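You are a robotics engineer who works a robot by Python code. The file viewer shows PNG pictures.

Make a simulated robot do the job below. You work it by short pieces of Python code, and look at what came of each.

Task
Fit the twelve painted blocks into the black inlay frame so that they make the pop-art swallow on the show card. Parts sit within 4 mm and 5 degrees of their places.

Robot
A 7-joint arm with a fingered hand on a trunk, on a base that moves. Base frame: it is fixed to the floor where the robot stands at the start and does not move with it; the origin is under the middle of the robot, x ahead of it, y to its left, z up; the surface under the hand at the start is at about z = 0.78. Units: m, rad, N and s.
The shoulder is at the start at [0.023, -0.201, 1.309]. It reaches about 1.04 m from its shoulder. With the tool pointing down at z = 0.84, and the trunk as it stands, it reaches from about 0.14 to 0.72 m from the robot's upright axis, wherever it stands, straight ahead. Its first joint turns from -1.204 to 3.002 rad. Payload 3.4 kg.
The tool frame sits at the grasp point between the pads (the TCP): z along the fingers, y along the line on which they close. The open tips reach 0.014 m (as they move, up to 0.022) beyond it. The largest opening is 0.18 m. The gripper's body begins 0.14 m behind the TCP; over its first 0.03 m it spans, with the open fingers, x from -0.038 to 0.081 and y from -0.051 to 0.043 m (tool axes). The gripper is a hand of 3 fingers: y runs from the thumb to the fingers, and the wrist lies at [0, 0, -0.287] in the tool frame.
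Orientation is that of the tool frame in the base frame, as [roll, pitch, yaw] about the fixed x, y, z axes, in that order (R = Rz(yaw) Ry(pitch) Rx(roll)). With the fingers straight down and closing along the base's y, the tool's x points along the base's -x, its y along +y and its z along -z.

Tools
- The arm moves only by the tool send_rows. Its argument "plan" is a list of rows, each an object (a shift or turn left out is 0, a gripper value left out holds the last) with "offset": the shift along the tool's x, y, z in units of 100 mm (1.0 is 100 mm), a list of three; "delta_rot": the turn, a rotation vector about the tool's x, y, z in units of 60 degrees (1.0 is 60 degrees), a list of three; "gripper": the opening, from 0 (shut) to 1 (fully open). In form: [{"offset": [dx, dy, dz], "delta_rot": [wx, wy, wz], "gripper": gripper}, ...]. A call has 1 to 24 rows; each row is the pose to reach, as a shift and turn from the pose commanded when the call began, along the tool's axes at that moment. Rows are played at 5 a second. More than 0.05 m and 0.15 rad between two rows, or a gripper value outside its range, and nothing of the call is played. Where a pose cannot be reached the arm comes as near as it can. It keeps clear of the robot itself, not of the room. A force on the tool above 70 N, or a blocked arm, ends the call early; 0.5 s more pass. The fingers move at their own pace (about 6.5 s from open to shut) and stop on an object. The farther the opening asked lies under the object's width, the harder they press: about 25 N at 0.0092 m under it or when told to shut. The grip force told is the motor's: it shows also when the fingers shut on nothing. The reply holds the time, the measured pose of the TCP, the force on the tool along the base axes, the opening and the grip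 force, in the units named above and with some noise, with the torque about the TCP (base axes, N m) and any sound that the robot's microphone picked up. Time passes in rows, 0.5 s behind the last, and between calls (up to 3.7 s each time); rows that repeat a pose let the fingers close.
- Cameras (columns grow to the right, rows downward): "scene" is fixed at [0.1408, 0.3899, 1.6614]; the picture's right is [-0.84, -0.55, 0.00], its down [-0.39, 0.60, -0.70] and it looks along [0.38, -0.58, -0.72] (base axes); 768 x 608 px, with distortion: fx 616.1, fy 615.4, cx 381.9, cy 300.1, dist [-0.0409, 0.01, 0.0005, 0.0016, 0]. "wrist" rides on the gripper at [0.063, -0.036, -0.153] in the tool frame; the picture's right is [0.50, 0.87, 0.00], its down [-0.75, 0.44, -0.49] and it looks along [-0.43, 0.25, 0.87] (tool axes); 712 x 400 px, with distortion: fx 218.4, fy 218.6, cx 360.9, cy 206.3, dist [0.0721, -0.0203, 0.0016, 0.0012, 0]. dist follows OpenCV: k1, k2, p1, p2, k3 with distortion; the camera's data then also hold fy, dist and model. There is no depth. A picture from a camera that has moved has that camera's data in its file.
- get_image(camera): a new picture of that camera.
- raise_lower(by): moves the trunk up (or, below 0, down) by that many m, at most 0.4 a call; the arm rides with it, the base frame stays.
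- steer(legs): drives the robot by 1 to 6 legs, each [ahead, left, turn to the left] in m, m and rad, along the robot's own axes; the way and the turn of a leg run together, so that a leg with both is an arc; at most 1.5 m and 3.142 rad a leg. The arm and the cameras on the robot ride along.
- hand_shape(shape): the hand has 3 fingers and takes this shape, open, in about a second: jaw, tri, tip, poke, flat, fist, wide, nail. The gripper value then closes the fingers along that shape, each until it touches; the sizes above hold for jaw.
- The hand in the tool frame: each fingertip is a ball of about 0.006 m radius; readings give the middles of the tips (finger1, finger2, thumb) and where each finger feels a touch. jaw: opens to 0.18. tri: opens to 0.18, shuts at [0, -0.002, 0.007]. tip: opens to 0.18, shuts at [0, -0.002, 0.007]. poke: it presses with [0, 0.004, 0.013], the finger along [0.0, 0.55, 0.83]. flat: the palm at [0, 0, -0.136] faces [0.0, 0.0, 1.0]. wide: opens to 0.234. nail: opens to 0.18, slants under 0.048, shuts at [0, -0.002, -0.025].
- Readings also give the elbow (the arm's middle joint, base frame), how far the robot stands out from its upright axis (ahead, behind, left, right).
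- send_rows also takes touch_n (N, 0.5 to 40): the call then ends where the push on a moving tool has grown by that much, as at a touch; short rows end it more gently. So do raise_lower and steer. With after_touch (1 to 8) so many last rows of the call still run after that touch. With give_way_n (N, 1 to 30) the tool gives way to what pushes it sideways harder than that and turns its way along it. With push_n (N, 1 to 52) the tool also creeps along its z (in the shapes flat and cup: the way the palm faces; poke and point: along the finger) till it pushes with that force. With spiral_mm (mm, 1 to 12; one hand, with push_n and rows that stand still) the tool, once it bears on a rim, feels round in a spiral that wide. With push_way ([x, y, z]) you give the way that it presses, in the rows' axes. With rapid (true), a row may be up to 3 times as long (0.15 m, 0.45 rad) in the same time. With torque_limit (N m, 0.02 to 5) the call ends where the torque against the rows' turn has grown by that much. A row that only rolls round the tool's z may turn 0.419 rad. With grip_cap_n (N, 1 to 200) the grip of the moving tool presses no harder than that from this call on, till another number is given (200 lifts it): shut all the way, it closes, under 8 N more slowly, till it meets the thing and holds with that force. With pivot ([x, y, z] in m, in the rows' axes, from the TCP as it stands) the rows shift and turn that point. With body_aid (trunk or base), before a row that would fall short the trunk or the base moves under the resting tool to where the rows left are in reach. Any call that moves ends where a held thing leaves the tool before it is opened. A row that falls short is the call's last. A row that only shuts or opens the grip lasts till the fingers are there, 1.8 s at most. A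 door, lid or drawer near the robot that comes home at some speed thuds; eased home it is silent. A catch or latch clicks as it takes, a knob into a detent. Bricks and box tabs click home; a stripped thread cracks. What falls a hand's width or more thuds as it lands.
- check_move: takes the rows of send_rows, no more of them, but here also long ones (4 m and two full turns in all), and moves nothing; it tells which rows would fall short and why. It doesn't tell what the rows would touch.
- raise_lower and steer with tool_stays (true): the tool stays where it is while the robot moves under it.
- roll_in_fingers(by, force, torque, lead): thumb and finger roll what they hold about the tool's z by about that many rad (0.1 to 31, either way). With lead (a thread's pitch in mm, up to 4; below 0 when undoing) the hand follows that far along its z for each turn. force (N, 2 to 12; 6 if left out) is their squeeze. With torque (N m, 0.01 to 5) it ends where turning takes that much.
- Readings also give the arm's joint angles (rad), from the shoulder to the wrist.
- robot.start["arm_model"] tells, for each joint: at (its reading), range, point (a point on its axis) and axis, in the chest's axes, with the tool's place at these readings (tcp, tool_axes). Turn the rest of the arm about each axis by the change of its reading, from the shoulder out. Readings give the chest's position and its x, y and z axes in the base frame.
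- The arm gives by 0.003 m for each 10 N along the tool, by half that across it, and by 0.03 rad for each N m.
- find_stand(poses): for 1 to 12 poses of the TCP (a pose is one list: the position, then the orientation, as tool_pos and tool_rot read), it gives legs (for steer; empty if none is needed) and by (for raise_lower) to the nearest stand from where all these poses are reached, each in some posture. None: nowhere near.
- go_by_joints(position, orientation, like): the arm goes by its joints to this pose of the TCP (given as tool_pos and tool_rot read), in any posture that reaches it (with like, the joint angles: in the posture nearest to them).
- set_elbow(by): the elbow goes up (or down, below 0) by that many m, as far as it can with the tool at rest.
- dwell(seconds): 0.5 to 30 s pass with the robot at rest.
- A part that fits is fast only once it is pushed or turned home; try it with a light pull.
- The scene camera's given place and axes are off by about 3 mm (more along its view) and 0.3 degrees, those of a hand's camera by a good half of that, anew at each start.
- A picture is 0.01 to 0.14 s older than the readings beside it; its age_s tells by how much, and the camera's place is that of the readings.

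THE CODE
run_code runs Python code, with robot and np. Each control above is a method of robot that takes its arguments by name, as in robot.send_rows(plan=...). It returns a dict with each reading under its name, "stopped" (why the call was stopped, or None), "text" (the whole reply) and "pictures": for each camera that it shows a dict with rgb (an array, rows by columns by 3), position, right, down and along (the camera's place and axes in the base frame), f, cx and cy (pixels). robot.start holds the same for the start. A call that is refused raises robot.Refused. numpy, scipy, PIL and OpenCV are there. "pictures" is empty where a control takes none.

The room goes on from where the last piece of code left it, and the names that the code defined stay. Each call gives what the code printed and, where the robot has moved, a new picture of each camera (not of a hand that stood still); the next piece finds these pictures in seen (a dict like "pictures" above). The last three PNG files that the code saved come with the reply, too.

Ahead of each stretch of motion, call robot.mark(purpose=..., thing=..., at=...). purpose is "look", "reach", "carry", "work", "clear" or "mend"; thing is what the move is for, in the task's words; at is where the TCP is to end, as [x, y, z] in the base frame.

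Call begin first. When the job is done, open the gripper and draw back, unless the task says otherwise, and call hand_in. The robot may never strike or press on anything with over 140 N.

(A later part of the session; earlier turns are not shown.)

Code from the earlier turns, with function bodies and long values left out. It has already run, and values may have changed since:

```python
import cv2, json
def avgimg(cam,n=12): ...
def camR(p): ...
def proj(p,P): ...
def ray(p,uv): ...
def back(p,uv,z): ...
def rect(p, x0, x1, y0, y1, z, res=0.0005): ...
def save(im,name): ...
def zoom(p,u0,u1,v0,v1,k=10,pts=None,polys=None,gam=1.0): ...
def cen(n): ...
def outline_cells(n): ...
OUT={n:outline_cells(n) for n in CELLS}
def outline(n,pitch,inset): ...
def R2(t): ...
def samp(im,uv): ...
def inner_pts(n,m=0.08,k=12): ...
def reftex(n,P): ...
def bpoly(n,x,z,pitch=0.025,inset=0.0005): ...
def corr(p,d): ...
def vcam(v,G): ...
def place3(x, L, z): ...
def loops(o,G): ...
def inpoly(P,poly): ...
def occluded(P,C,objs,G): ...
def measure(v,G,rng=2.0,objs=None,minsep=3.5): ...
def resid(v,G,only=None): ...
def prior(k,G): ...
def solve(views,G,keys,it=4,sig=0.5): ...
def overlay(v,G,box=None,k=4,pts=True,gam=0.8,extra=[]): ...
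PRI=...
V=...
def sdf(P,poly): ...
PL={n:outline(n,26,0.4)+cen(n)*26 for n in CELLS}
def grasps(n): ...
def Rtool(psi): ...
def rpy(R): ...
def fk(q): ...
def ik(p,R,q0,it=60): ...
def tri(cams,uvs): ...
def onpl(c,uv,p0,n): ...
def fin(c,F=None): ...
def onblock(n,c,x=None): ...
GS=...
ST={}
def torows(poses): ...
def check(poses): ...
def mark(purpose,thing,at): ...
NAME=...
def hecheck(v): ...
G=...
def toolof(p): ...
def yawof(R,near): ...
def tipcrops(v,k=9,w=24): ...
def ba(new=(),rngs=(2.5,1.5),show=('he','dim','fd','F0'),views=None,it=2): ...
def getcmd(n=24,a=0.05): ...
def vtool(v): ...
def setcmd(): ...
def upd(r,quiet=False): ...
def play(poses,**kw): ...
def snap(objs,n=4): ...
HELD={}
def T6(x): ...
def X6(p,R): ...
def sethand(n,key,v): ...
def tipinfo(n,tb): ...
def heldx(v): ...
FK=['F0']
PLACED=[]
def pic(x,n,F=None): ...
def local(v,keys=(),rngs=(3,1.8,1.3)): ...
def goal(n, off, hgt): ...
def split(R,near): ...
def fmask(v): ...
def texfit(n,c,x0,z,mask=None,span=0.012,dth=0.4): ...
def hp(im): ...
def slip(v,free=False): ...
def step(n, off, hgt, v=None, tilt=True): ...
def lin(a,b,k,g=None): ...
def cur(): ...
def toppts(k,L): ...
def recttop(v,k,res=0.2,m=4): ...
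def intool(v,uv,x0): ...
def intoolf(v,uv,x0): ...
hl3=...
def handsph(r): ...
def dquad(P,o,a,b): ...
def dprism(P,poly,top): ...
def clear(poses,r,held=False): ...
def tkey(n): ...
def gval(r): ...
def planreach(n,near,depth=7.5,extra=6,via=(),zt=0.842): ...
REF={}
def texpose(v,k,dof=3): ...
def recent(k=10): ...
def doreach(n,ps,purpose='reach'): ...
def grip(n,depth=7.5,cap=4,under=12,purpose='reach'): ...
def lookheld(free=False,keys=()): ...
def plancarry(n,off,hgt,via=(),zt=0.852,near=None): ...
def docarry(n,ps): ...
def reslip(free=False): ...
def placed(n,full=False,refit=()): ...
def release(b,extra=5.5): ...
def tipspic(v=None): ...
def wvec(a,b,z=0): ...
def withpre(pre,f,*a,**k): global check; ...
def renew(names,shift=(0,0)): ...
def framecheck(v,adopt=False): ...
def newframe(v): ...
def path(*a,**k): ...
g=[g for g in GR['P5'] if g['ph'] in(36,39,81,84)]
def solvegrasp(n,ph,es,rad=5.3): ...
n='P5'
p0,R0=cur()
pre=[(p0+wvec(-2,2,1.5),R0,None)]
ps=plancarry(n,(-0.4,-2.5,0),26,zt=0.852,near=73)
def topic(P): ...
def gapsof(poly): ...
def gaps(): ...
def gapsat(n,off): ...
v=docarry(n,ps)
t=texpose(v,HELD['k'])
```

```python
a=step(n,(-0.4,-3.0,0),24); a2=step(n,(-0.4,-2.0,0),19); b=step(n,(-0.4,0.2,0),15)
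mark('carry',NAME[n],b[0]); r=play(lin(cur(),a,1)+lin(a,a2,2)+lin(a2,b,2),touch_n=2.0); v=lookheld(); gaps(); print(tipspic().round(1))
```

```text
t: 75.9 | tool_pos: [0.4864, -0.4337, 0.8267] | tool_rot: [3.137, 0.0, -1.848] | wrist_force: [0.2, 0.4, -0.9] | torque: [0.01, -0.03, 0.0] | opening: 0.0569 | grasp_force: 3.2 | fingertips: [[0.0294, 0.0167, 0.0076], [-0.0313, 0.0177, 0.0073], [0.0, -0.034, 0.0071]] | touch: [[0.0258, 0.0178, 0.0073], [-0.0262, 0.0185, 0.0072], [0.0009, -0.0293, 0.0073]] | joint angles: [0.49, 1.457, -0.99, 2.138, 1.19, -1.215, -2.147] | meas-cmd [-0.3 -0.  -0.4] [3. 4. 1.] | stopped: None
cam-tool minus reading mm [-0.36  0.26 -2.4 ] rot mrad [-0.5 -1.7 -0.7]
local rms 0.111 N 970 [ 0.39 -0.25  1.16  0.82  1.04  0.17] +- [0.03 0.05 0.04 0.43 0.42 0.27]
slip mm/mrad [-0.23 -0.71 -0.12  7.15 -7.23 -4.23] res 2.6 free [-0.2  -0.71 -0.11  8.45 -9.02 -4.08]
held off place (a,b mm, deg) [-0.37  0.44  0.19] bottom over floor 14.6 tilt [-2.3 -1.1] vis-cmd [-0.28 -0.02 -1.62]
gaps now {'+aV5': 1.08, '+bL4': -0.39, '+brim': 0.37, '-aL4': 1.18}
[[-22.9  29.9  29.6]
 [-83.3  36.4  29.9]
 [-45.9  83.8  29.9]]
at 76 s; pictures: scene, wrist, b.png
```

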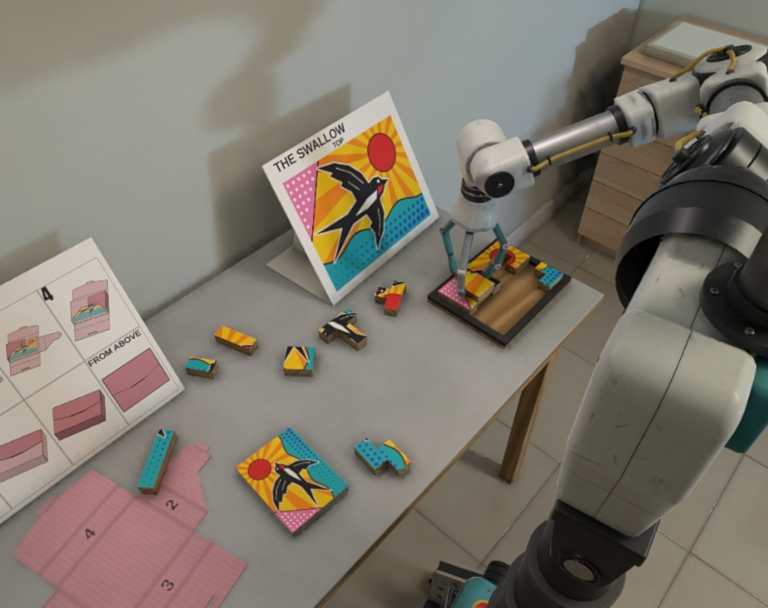

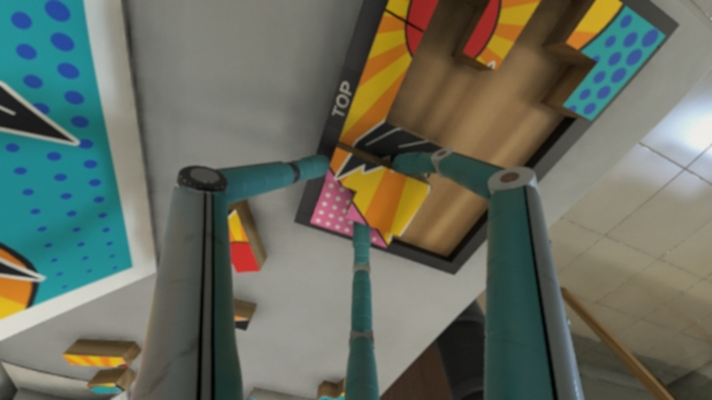

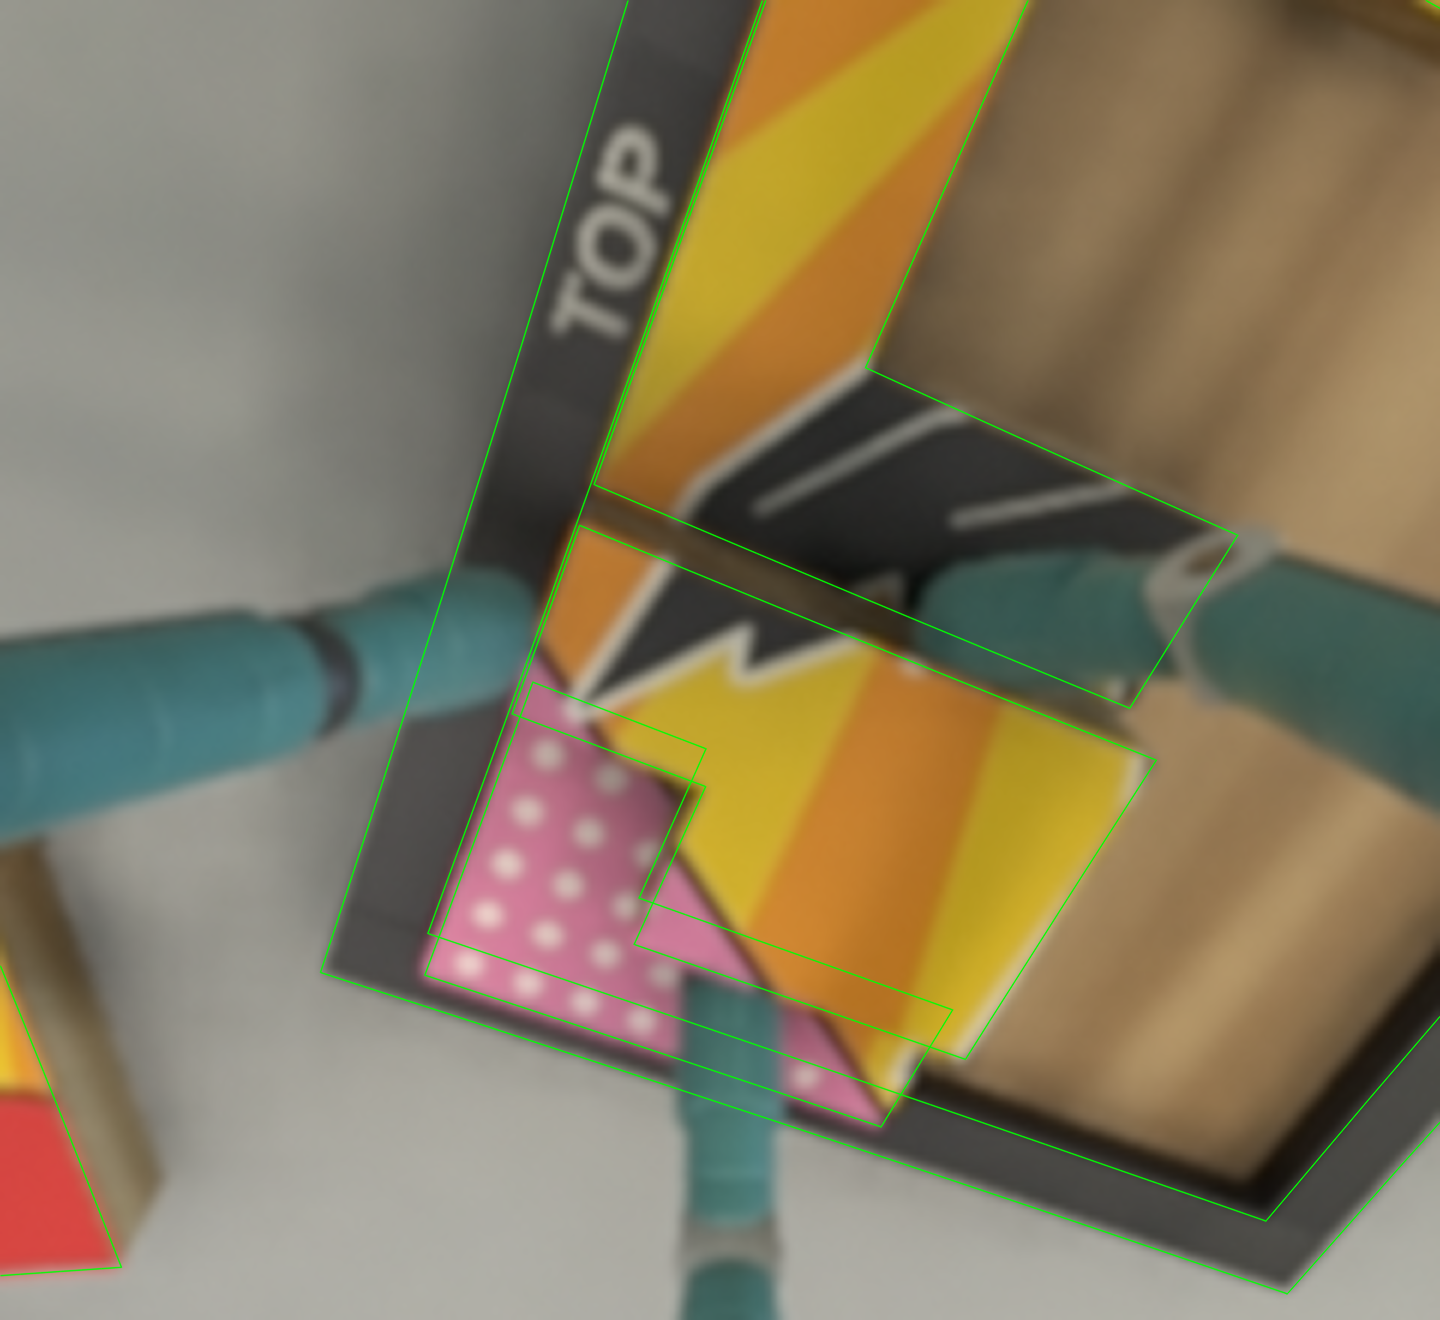

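```python
b=step(n,(-0.37,0.0,0.19),14.3); b=(b[0],ST['R'])
mark('clear',NAME[n],b[0]); play(release(b,6))
v=placed(n,True,refit=('L4',))
```

```text
t: 77.2 | tool_pos: [0.4864, -0.4336, 0.8269] | tool_rot: [3.137, 0.0, -1.848] | wrist_force: [-0.7, 1.0, 0.2] | torque: [-0.02, 0.02, 0.04] | opening: 0.069 | grasp_force: 0.0 | fingertips: [[0.035, 0.0203, 0.0076], [-0.0356, 0.0201, 0.0063], [0.0004, -0.0411, 0.0078]] | joint angles: [0.49, 1.457, -0.99, 2.138, 1.19, -1.215, -2.147] | meas-cmd [0.1 0.  0.2] [3. 4. 1.] | stopped: None
cam-tool minus reading mm [-0.33  0.14 -2.41] rot mrad [-0.7 -1.9 -0.8]
local rms 0.103 N 1045 [ 0.36 -0.21  1.16  1.04  1.14 -0.03] +- [0.03 0.05 0.04 0.44 0.41 0.28]
L4f32 edges [-0.89 -0.44  0.06] 51 | paint (array([-1.06, -0.39,  0.03]), array([0.04, 0.05, 0.08]), np.float64(6.1))
U5fm20 kept  [ 0.68  0.29 -0.12] 91 | paint (array([0.38, 0.38, 0.27]), array([0.11, 0.15, 0.32]), np.float64(6.1))
V5f22 kept  [0.04 0.55 0.06] 93 | paint (array([-0.06,  0.57,  0.13]), array([0.03, 0.03, 0.05]), np.float64(7.7))
L3f27 kept  [ 0.64 -0.97 -0.03] 184 | paint (array([ 0.71, -1.  , -0.01]), array([0.04, 0.05, 0.17]), np.float64(3.0))
P5f32 edges [-0.31 -2.47 -0.05] 24 | paint (array([-0.18, -2.53,  0.08]), array([0.04, 0.05, 0.12]), np.float64(2.7))
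rms 0.133 N 26097
   he [ 0.22  0.77  1.1   0.85  1.03 -1.32] +- [0.12 0.77 1.36 0.3  0.33 0.41]
   dim [780.41  21.99  26.01   0.4 ] +- [1.56 0.03 0.01 0.01]
   fd [104.48  78.53  13.73  18.97   7.94] +- [0.04 0.03 0.02 0.06 0.06]
   F20 [  429.2   -475.35 -1725.25] +- [0.05 0.05 0.4 ]
   v32 [ 0.35 -0.18  1.17  0.85  1.14  0.1 ] +- [0.12 0.13 0.12 0.52 0.51 0.4 ]
{'L4f32': [-0.84, -0.42, 0.05], 'U5fm20': [0.7, 0.28, -0.13], 'V5f22': [0.1, 0.56, 0.02], 'L3f27': [0.75, -1.04, 0.07], 'P5f32': [-0.13, -2.5, 0.05]}
seat check 6dof [-0.01  0.08  0.76 -0.21 -4.75  4.4 ] +- [0.05 0.18 2.27 0.37 8.08 8.75]
at 77 s; pictures: scene, wrist, b.png
```

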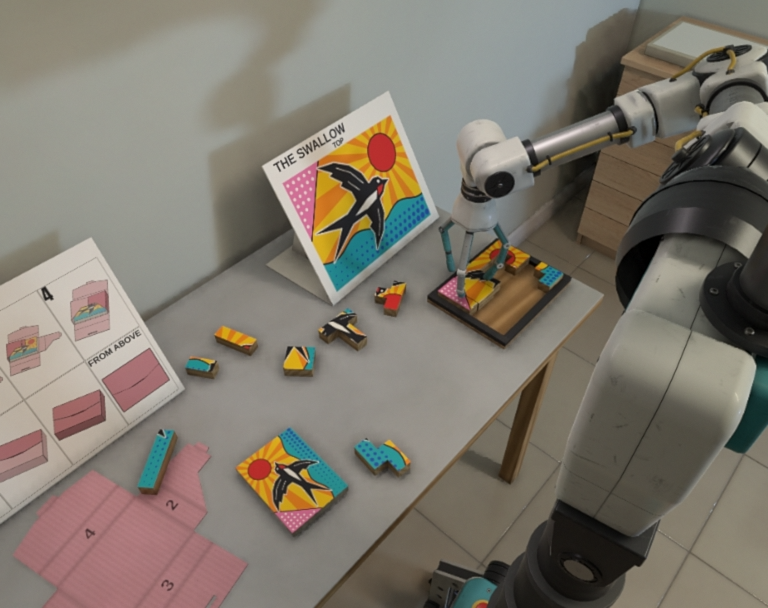

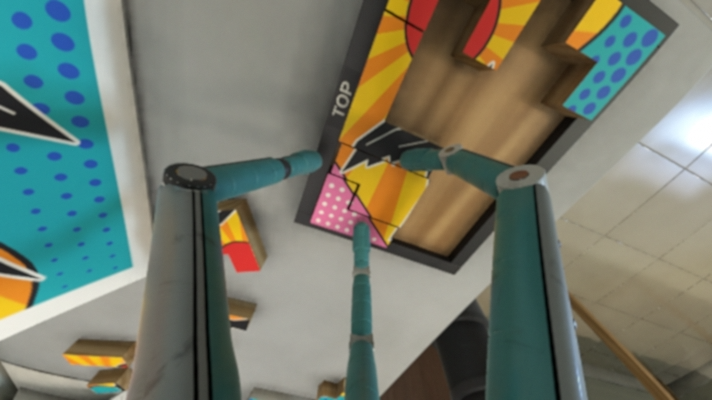

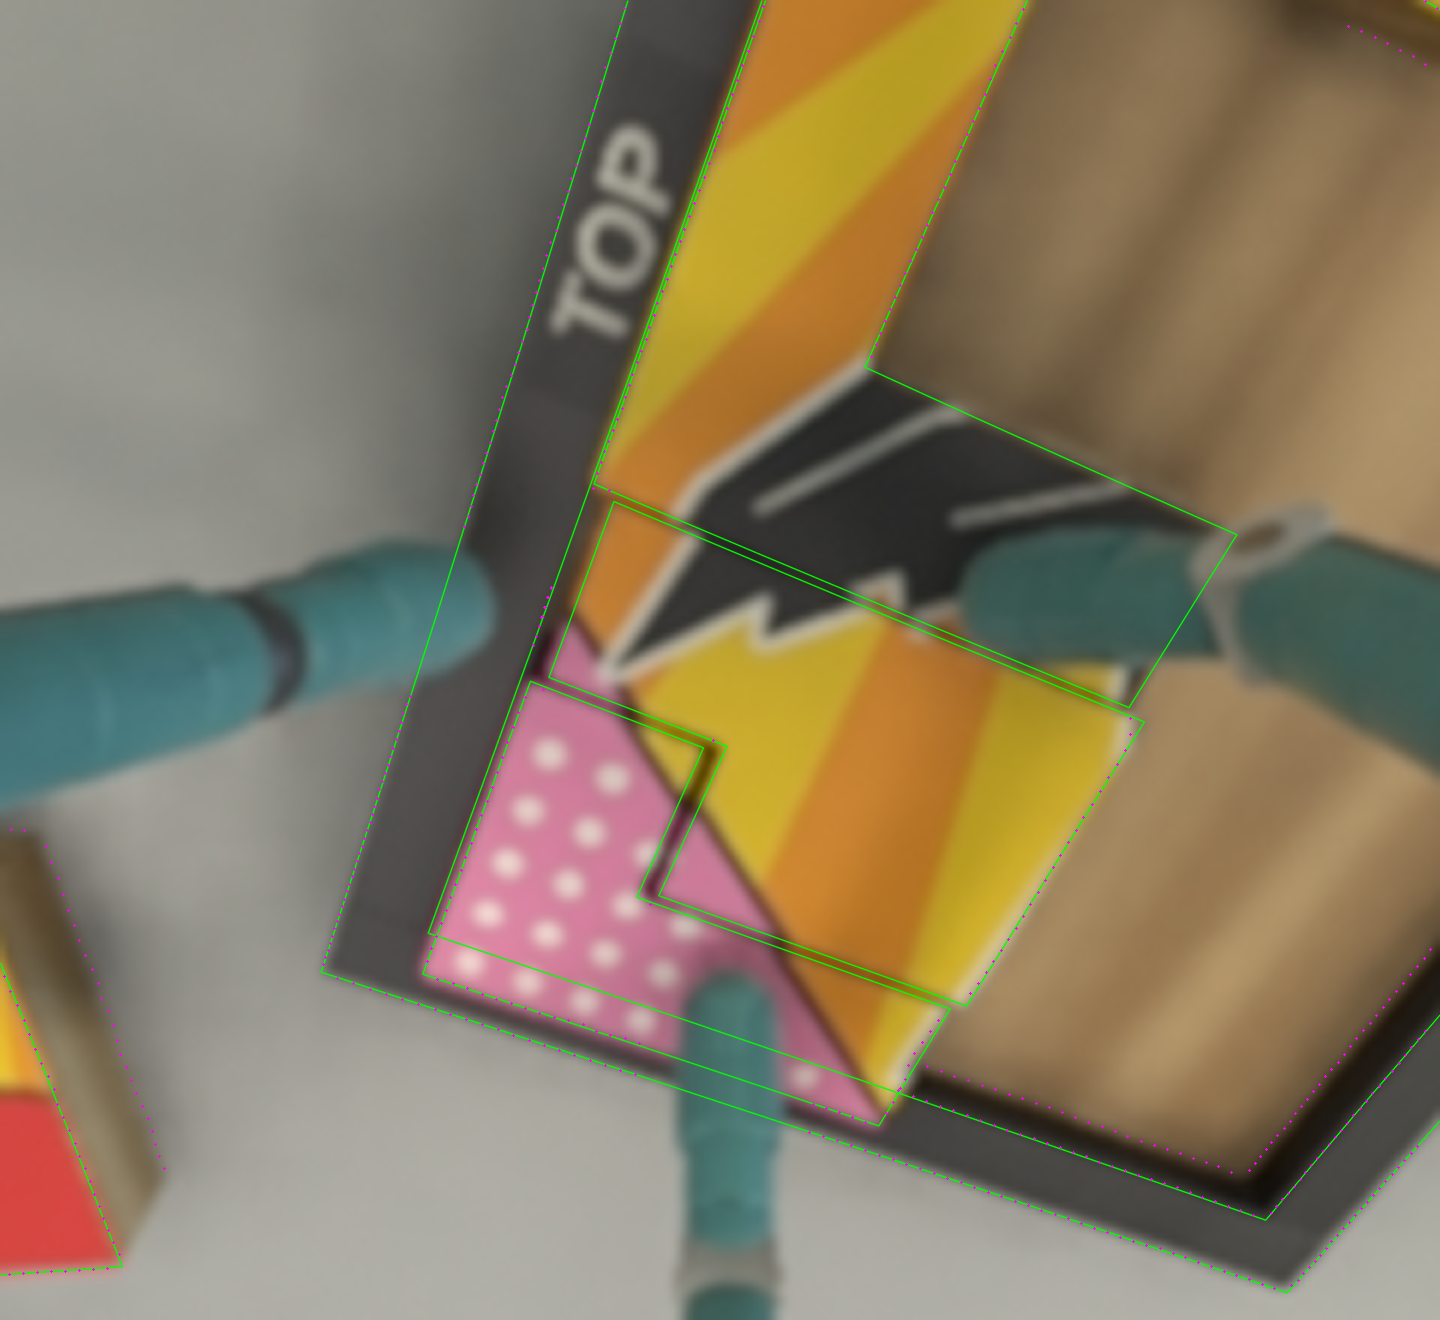

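```python
def tippose(i,r,ab,h,psi):
    a=np.radians([30,150,270][i]); R=Rtool(psi)
    return np.r_[fin(np.array(ab,float),G[FK[0]]),G['dim'][0]+G['fd'][4]+h/1000+0.0012]-R@[r*np.cos(a),r*np.sin(a),0.007]
psi=ST['psi']; r_=0.028
A=tippose(2,r_,(-50,-14),14,psi); Bp=tippose(2,r_,(-50,-5.5),14,psi)
ps=path([ST['p']+[0,0,0.008],A+[0,0,0.024],A],psi,g=gval(r_),gat=0.06,blend=0.012); clear(ps,r_)
ps+=lin((A,Rtool(psi)),(Bp,Rtool(psi)),3); check(ps)
mark('work',NAME[n],Bp); play(ps)
v=placed(None,refit=('P5','L4')); print(tipspic().round(1))
```

```text
clearance mm {'L4f32': 5.2, 'V5f22': 5.0, 'P5f32': -2.7, 'rim': 11.5}
12 rows; every row is in reach
fingertips at the last pose, as now bent (base frame): [[0.376, -0.445, 0.803], [0.395, -0.378, 0.803], [0.444, -0.428, 0.803]]
t: 80.0 | tool_pos: [0.4026, -0.4178, 0.809] | tool_rot: [3.137, 0.0, -1.848] | wrist_force: [-1.4, 0.5, 0.5] | torque: [-0.03, 0.0, 0.02] | opening: 0.0434 | grasp_force: 0.1 | fingertips: [[0.0252, 0.0144, 0.0069], [-0.0247, 0.0142, 0.0068], [0.0002, -0.0262, 0.0068]] | touch: [-, -, [-0.0013, -0.0362, -0.0004]] | joint angles: [0.351, 1.618, -1.098, 2.325, 1.028, -1.018, -1.983] | meas-cmd [-1.9 -0.4 -1.6] [1. 4. 1.] | stopped: None
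cam-tool minus reading mm [-0.07  1.01 -0.23] rot mrad [ 0.9  1.8 -2.5]
local rms 0.135 N 1092 [ 0.2  -0.26  0.44 -0.18 -1.86  1.46] +- [0.03 0.04 0.04 0.31 0.4  0.19]
L4f33 edges [-0.94 -0.1   0.16] 34 | paint (array([-1.16, -0.16,  0.1 ]), array([0.05, 0.05, 0.08]), np.float64(12.0))
U5fm20 kept  [ 0.7   0.28 -0.13] 0 | paint None
V5f22 kept  [0.1  0.56 0.02] 81 | paint (array([-0.19,  0.8 ,  0.26]), array([0.03, 0.02, 0.04]), np.float64(27.5))
L3f27 kept  [ 0.75 -1.04  0.07] 62 | paint (array([ 0.77, -0.9 ,  0.02]), array([0.24, 0.11, 0.59]), np.float64(5.5))
P5f33 edges [-0.1  -2.41  0.07] 4 | paint (array([-0.45,  0.58, -0.43]), array([0.04, 0.05, 0.11]), np.float64(10.8))
local rms 0.135 N 1092 [ 0.2  -0.26  0.44 -0.18 -1.87  1.47] +- [0.03 0.04 0.04 0.31 0.4  0.19]
{'L4f33': [-0.94, -0.1, 0.16], 'U5fm20': [0.7, 0.28, -0.13], 'V5f22': [0.1, 0.56, 0.02], 'L3f27': [0.75, -1.04, 0.07], 'P5f33': [-0.1, -2.41, 0.07]}
[[-30.3 -52.6  14. ]
 [-79.8 -46.2  14.1]
 [-50.1  -9.2  13.9]]
at 80 s; pictures: scene, wrist, b.png
```

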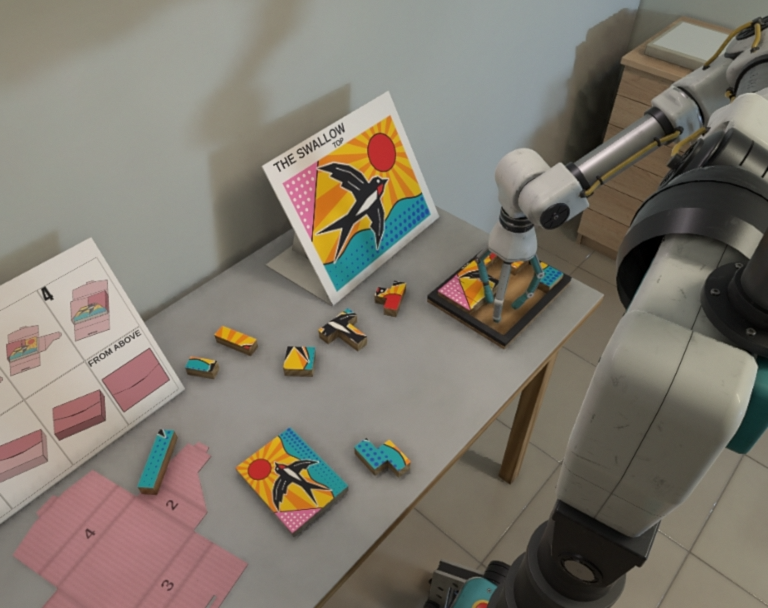

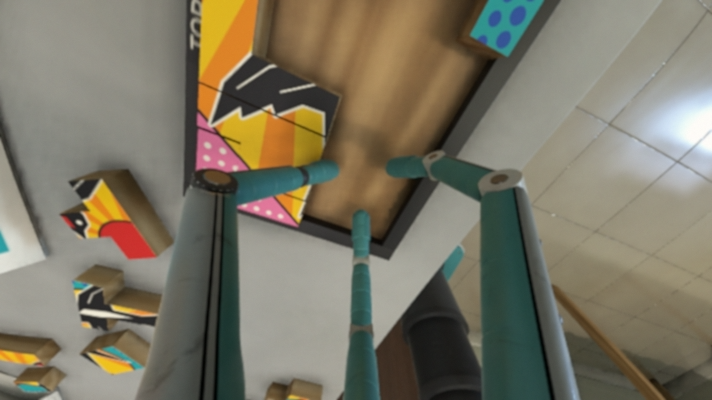

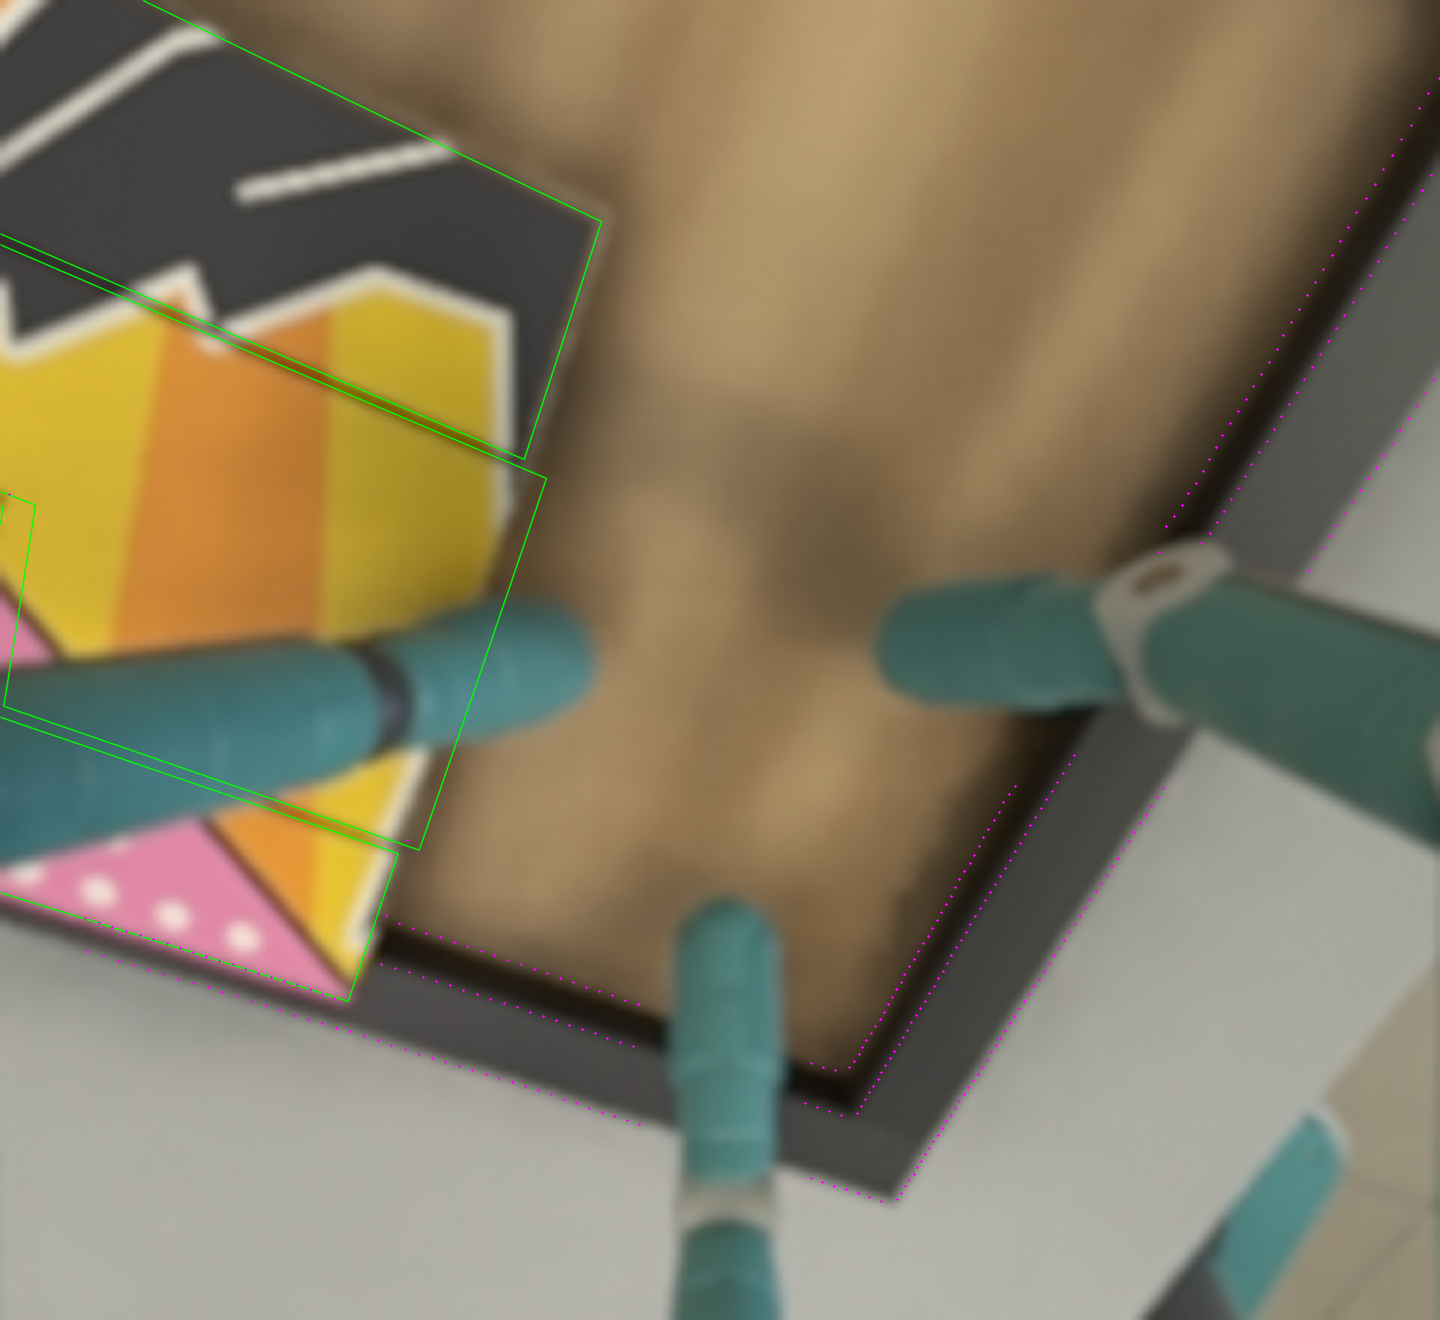

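```python
tx=r'''
def texpose(v,k,res=0.5):
    n=k[:2]; v0,k0=REF[n]; o=OUT[n][0]*26; a=np.arange(o[:,0].min(),o[:,0].max(),res)+res/2; b=np.arange(o[:,1].min(),o[:,1].max(),res)+res/2
    L=np.stack(np.meshgrid(a,b),-1); sh=L.shape[:2]; ok=(sdf(L,o)[0]<-2.6).ravel(); L=L.reshape(-1,2)/1000; c=vcam(v,G)
    u0=proj(vcam(v0,G),toppts(k0,L)); u=proj(c,toppts(k,L)); ins=lambda u:(u[:,0]>3)&(u[:,0]<708)&(u[:,1]>3)&(u[:,1]<396); ok&=ins(u0)&ins(u)
    i0=u0[ok].round().astype(int); i=u[ok].round().astype(int); ok[ok]=~v0['mask'][i0[:,1],i0[:,0]]&~v['mask'][i[:,1],i[:,0]]
    for oc in v.get('occ',[]):
        if oc[:2]==n: continue
        m=np.zeros((400,712),np.uint8); l=loops(oc,G)
        for t in np.linspace(0,1,12): cv2.fillPoly(m,[np.int32(proj(c,l[0]*t+l[1]*(1-t)).round())],1)
        m=cv2.dilate(m,np.ones((7,7),np.uint8)); i=u[ok].round().astype(int); ok[ok]=m[i[:,1],i[:,0]]==0
    if ok.sum()*res*res<250: return None
    M=ok.reshape(sh).astype(np.float32); gb=lambda x,s_:cv2.GaussianBlur(x,(0,0),s_/res,borderType=cv2.BORDER_CONSTANT)
    M1=gb(M,0.8)[...,None]+1e-6; M2=gb(M,6)+1e-6
    lin0=((v0['p']['rgb']/255)**2.2).astype(np.float32); lin1=((v['p']['rgb']/255)**2.2).astype(np.float32)
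    def f(im,u): u=u.reshape(sh+(2,)).astype(np.float32); return gb(cv2.remap(im,u[...,0],u[...,1],cv2.INTER_LINEAR)*M[...,None],0.8)/M1
    A=f(lin0,u0); mm=M>0; x0=G[k].copy(); sc=np.array([1e-3,1e-3,.02,1e-3,.02,.02])[:len(x0)]
    def rs(d):
        G[k]=x0+d*sc; I=f(lin1,proj(c,toppts(k,L))); A1=A
        for _ in range(2):
            g=gb((I*A1).sum(-1)*M,6)/(gb((A1*A1).sum(-1)*M,6)+1e-9); g=g/np.mean(g[mm]); gm=g[mm]; N=len(gm)
            X=np.zeros((3,N,4)); X[:,:,3]=gm
            for ch in range(3): X[ch,:,ch]=gm*A[mm][:,ch]
            w=np.linalg.lstsq(X.reshape(-1,4),I[mm].T.ravel(),rcond=None)[0]; A1=(A*w[:3]+w[3]).astype(np.float32)
        R=(I-g[...,None]*A1)*M[...,None]; R=R-gb(R,2.5)/(gb(M,2.5)[...,None]+1e-6)
        return np.r_[R[mm].ravel()/I[mm].mean()/1.0,d/2.0]
    d=np.zeros(len(x0))
    for _ in range(9):
        r=rs(d); J=np.array([(rs(d+e)-rs(d-e))/.3 for e in np.eye(len(x0))*.15]).T; st=-np.linalg.solve(J.T@J,J.T@r); d+=st
        if np.abs(st).max()<0.01: break
    G[k]=x0
    return x0+d*sc,np.sqrt(np.diag(np.linalg.inv(J.T@J)))*sc,float(np.std(r)*100)
'''
exec(tx)
v=V[-1]
for w in(V[30],V[32],V[33]):
    print('view',w['id'])
    for o in w['objs']:
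        if o[0]!='F' and o[2]=='f': t=texpose(w,o); print(' ',o,pic(G[o],o[:2]).round(2),t and (pic(t[0],o[:2]).round(2),(t[1]*[1e3,1e3,57]).round(2),round(t[2],1)))
o='P5f33'; G[o]=texpose(v,o)[0]; PRI[o]=(G[o].copy(),np.array([1.5e-4,1.5e-4,3e-3])); framecheck(v)
```

```text
view 30
  L4fm20 [-0.79 -0.75  0.08] (array([-0.88, -0.77, -0.07]), array([0.14, 0.22, 0.53]), 2.3)
  U5fm20 [ 0.7   0.28 -0.13] (array([ 0.58,  0.27, -0.01]), array([0.24, 0.33, 0.69]), 3.5)
  V5f22 [0.1  0.56 0.02] (array([0.05, 0.54, 0.16]), array([0.11, 0.12, 0.19]), 3.5)
  L3f27 [ 0.75 -1.04  0.07] (array([ 0.78, -1.03, -0.02]), array([0.08, 0.11, 0.34]), 2.1)
view 32
  L4f32 [-0.84 -0.42  0.05] (array([-0.97, -0.39,  0.03]), array([0.1 , 0.11, 0.21]), 2.6)
  U5fm20 [ 0.7   0.28 -0.13] (array([0.55, 0.26, 0.03]), array([0.23, 0.33, 0.68]), 3.6)
  V5f22 [0.1  0.56 0.02] (array([0.05, 0.54, 0.14]), array([0.09, 0.13, 0.18]), 2.7)
  L3f27 [ 0.75 -1.04  0.07] (array([ 0.78, -1.03,  0.01]), array([0.08, 0.11, 0.33]), 2.2)
  P5f32 [-0.13 -2.5   0.05] (array([-0.1 , -2.52,  0.08]), array([0.08, 0.1 , 0.28]), 1.9)
view 33
  L4f33 [-0.94 -0.1   0.16] (array([-1.1 , -0.13,  0.12]), array([0.11, 0.12, 0.19]), 8.0)
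  U5fm20 [ 0.7   0.28 -0.13] None
  V5f22 [0.1  0.56 0.02] (array([0.02, 0.6 , 0.03]), array([0.14, 0.1 , 0.19]), 8.4)
  L3f27 [ 0.75 -1.04  0.07] (array([ 0.74, -0.93, -0.05]), array([0.52, 0.23, 1.29]), 3.2)
  P5f33 [-0.1  -2.41  0.07] (array([-0.49,  0.6 , -0.66]), array([0.1 , 0.14, 0.29]), 7.6)
frame moved [-0.18  0.16  0.4 ] +- [0.14 0.16 0.81] 0.11051017591130415 {'L4f33': [-0.79, 0.25, -0.04], 'U5fm20': [0.85, 0.45, -0.15], 'V5f22': [0.29, 0.9, 0.07], 'L3f27': [1.02, -0.81, -0.02], 'P5f33': [-0.34, 0.96, -0.38]}
at 80 s; pictures: none, as the robot has not moved
```

```python
GS['I4']=(90,(-52,-71.0),24.6)
PRI['P5f33']=(G['P5f33'].copy(),np.array([2e-4,2e-4,4e-3])); v['M']=measure(v,G,1.3)
n='I4'; p0,R0=cur(); pre=[(p0+wvec(0,-2.5,1.5),R0,None)]
ps=withpre(pre,planreach,n,118,extra=9,zt=0.855,depth=7,via=[(0.53,-0.25)])
```

```text
target [0.7044 0.1711 0.8034] psi 116.8
clearance mm {'I4t': 4.2, 'P5f33': -6.9}
25 rows; every row is in reach
fingertips at the last pose, as now bent (base frame): [[0.703, 0.143, 0.796], [0.68, 0.187, 0.796], [0.727, 0.183, 0.796]]
at 80 s; pictures: scene, wrist
```

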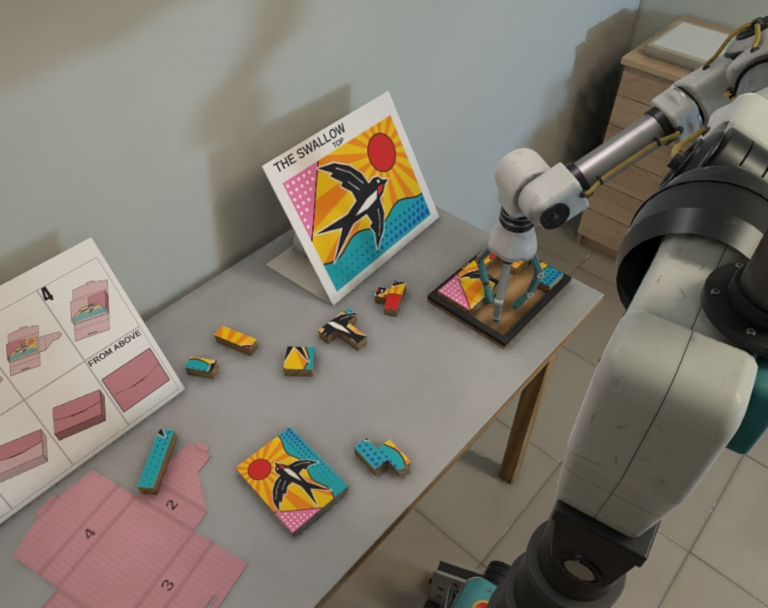

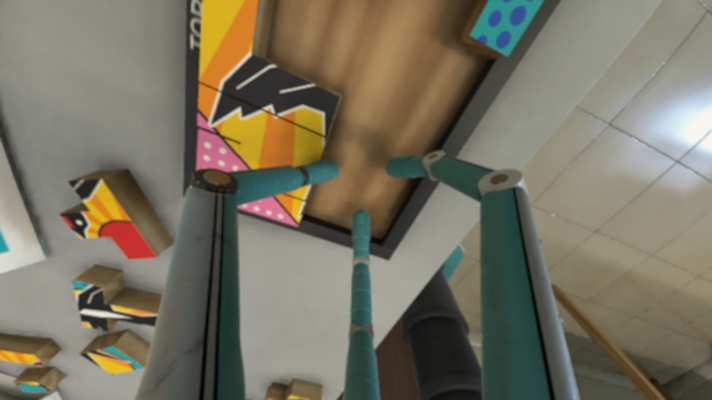

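```python
s2=hl3[hl3.index('def planreach'):hl3.index('REF={}')].replace('zt=0.842','zt=0.855,away=(0,0)').replace("np.r_[ST['p'][:2],zt]","np.r_[ST['p'][:2]+wvec(*away)[:2],zt]"); exec(s2)
ps=planreach(n,118,extra=9,depth=7,via=[(0.53,-0.25)],away=(0,-10))
v=doreach(n,ps)
k6='I4g0'; G[k6]=np.r_[G['I4t'],G['dim'][0]+G['dim'][1],0,0]
vs=[]
for w in V:
    if 'I4t' in w['M']: w2=dict(w); w2['M']={k6:w['M']['I4t']}; vs.append(w2)
sd,rms,N=solve(vs,G,[k6]); print(G[k6]*1000,sd[k6]*1000,G['dim'][0]+G['dim'][1])
save(overlay(v,G,(240,480,60,280),6),'b.png')
```

```text
target [0.7044 0.1711 0.8034] psi 116.8
clearance mm {'I4t': 4.2, 'P5f33': -8.5, 'rim': 11.1}
24 rows; every row is in reach
fingertips at the last pose, as now bent (base frame): [[0.703, 0.143, 0.796], [0.68, 0.187, 0.796], [0.727, 0.183, 0.796]]
t: 85.1 | tool_pos: [0.7049, 0.1715, 0.803] | tool_rot: [3.141, 0.0, -1.105] | wrist_force: [-0.4, 0.1, 0.5] | torque: [0.0, 0.0, -0.01] | opening: 0.0552 | grasp_force: 0.1 | fingertips: [[0.0289, 0.0162, 0.0067], [-0.0292, 0.0168, 0.007], [-0.0007, -0.0354, 0.0081]] | joint angles: [1.08, -0.152, -1.382, 0.983, 1.014, -1.503, -2.501] | meas-cmd [ 0.5  0.4 -0.4] [-0.  1. -2.] | stopped: None
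cam-tool minus reading mm [-1.23  0.42 -0.17] rot mrad [ 2.1  0.4 -2.4]
rms 0.133 N 27297
   he [ 0.21  0.77  1.06  0.87  0.94 -1.13] +- [0.12 0.77 1.36 0.29 0.32 0.39]
   dim [780.44  21.99  26.     0.4 ] +- [1.56 0.02 0.01 0.01]
   I4t [  709.64   173.74 -1104.22] +- [0.26 0.27 2.37]
   v34 [ 1.1  -0.04  0.17 -0.46  0.1   1.08] +- [0.36 0.38 0.39 1.33 1.11 1.14]
tips in block (picture mm) [[-23.7, -86.5, -6.2], [-81.8, -86.9, -6.4], [-53.2, -34.8, -7.5]] dist [ 8.9  9.3 17.6]
centre err mm [0.49 0.84] tilt [1.4 1.1 0. ]
[  708.5007   173.1739 -1076.2025   803.1062     3.6682    30.0108] [0.1056 0.1376 2.7693 0.0561 1.4785 1.8755] 0.8024314863409729
at 85 s; pictures: scene, wrist, a.png, b.png
```

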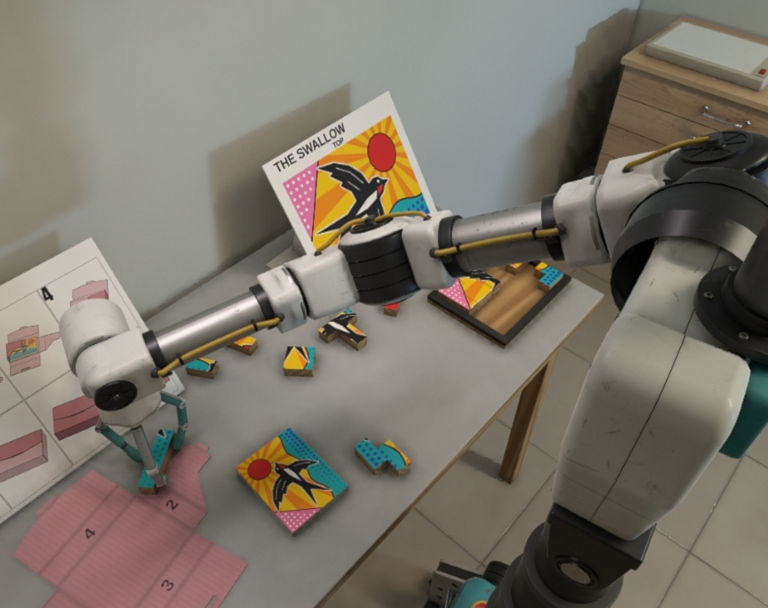

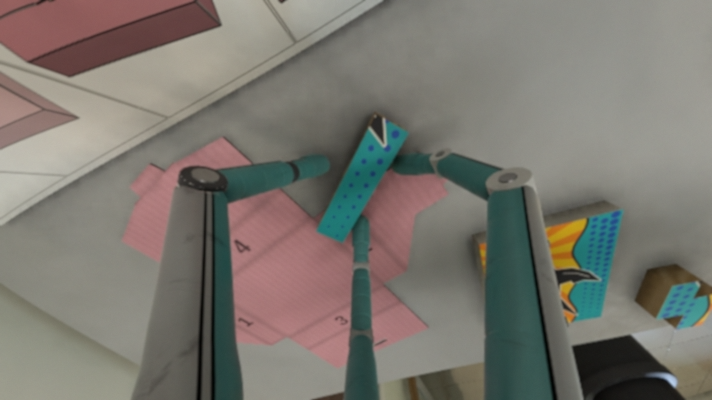

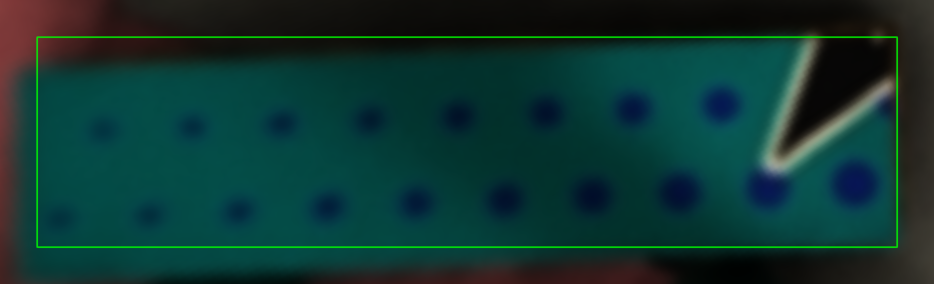

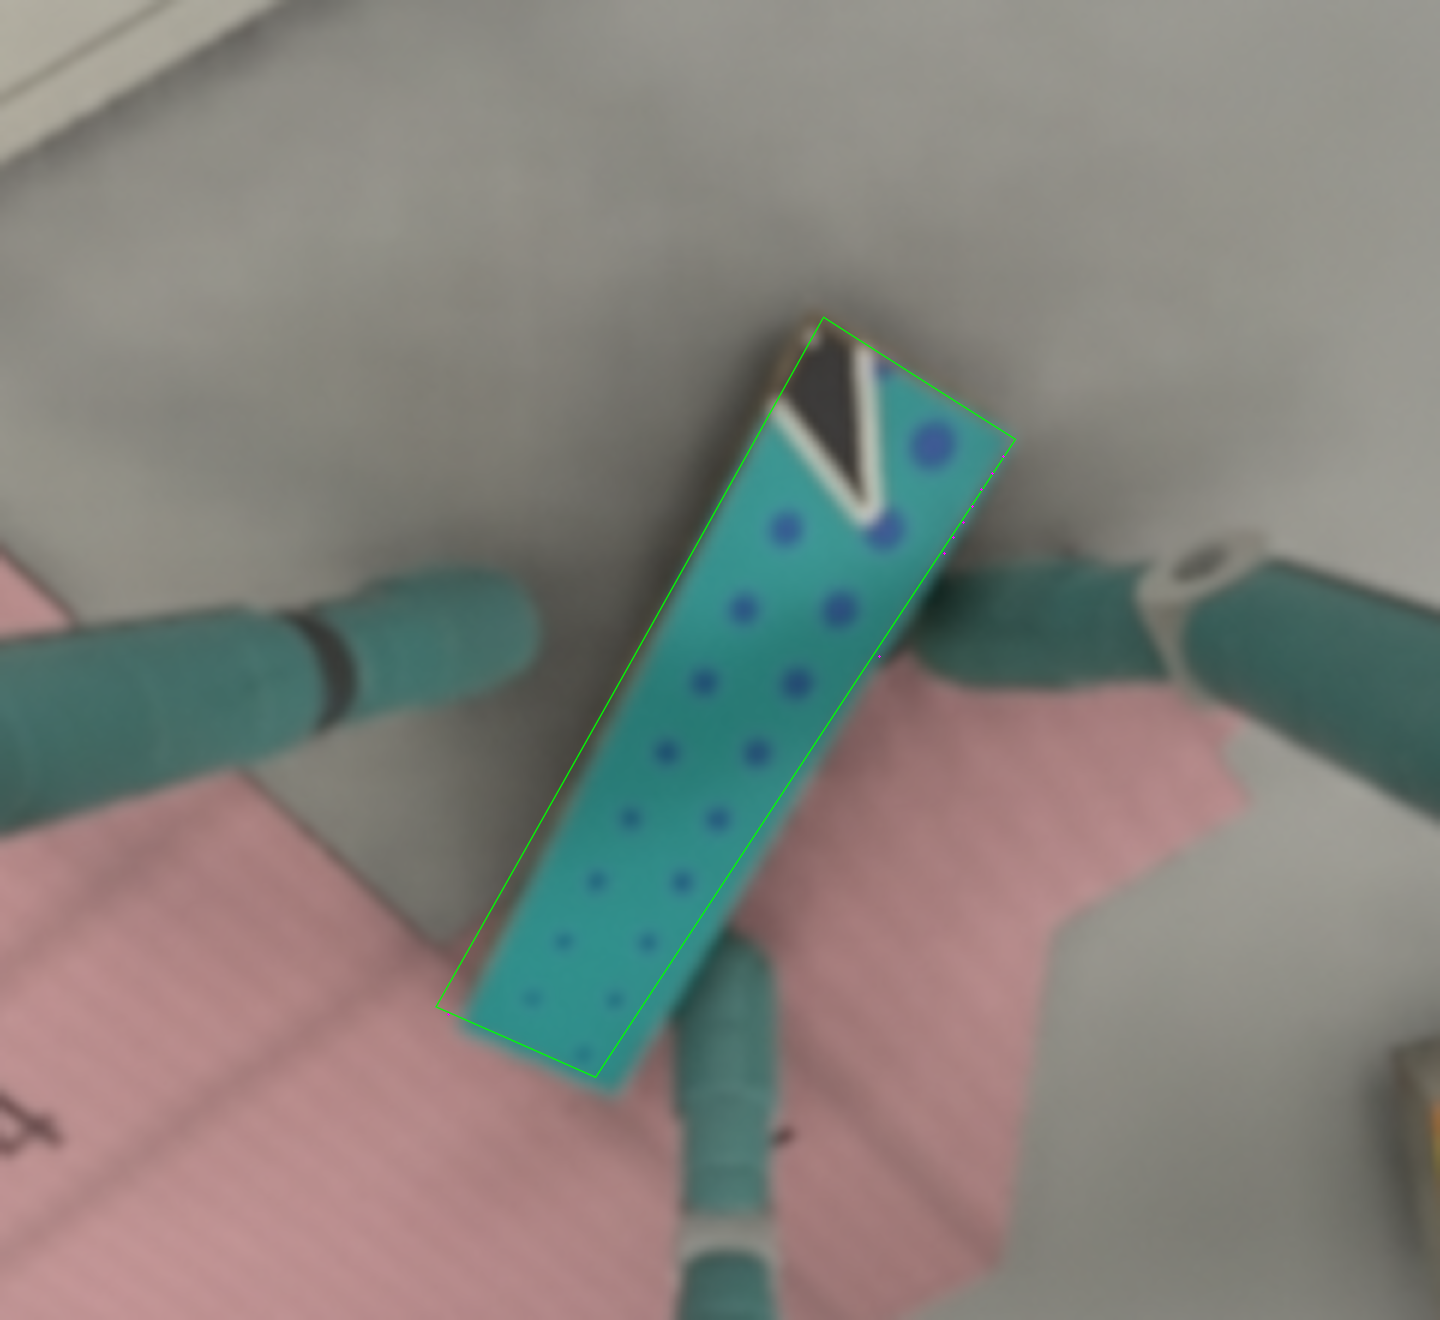

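```python
G['I4t']=G['I4g0'].copy()
vs=[w for w in V if 'I4t' in w['objs']]
for rng in(3,2,1.5,1.3):
    for w in vs:
        w['M'].pop('I4t',None); w['M'].update(measure(w,G,rng,['I4t'],minsep=2.5))
    sd,rms,N=solve([dict(w,M={k:m for k,m in w['M'].items() if k=='I4t' or w is v}) for w in vs],G,['I4t','v%d'%v['id']])
    print(G['I4t']*1000,rms,len(v['M']['I4t']))
print(sd['I4t']*1000,G['v%d'%v['id']]*1000,{k:len(m) for k,m in v['M'].items()})
print('bottom corners over table',(loops('I4t',G)[1][:,2]-G['dim'][0])*1000)
tipinfo(n,sethand(n,'I4t',v))
save(recttop(v,'I4t',0.1)[1],'a.png'); save(overlay(v,G,(240,480,60,280),6),'b.png')
```

```text
[  708.1644   173.5494 -1065.2305   803.1899     8.4424    34.3443] 0.22699402996899434 51
[  708.14     173.5905 -1065.2702   803.1948     8.3534    34.3417] 0.2219709707478777 45
[  708.1347   173.6001 -1065.3263   803.1967     8.3165    34.2551] 0.2182834555651043 45
[  708.1437   173.5922 -1065.2064   803.1937     8.358     34.3662] 0.21287355717637146 45
[0.0828 0.1367 1.8701 0.0593 1.1618 1.6915] [ 1.6564 -0.1227  0.0203 -1.2176  0.6927  0.3349] {'S4t': 91, 'I4t': 45}
bottom corners over table [ 2.3399 -0.1323 -0.788   1.6843]
tips in block (picture mm) [[-23.4, -85.6, -6.9], [-81.5, -83.7, -8.5], [-50.8, -32.7, -7.6]] dist [ 8.   6.1 19.7]
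at 85 s; pictures: a.png, b.png
```

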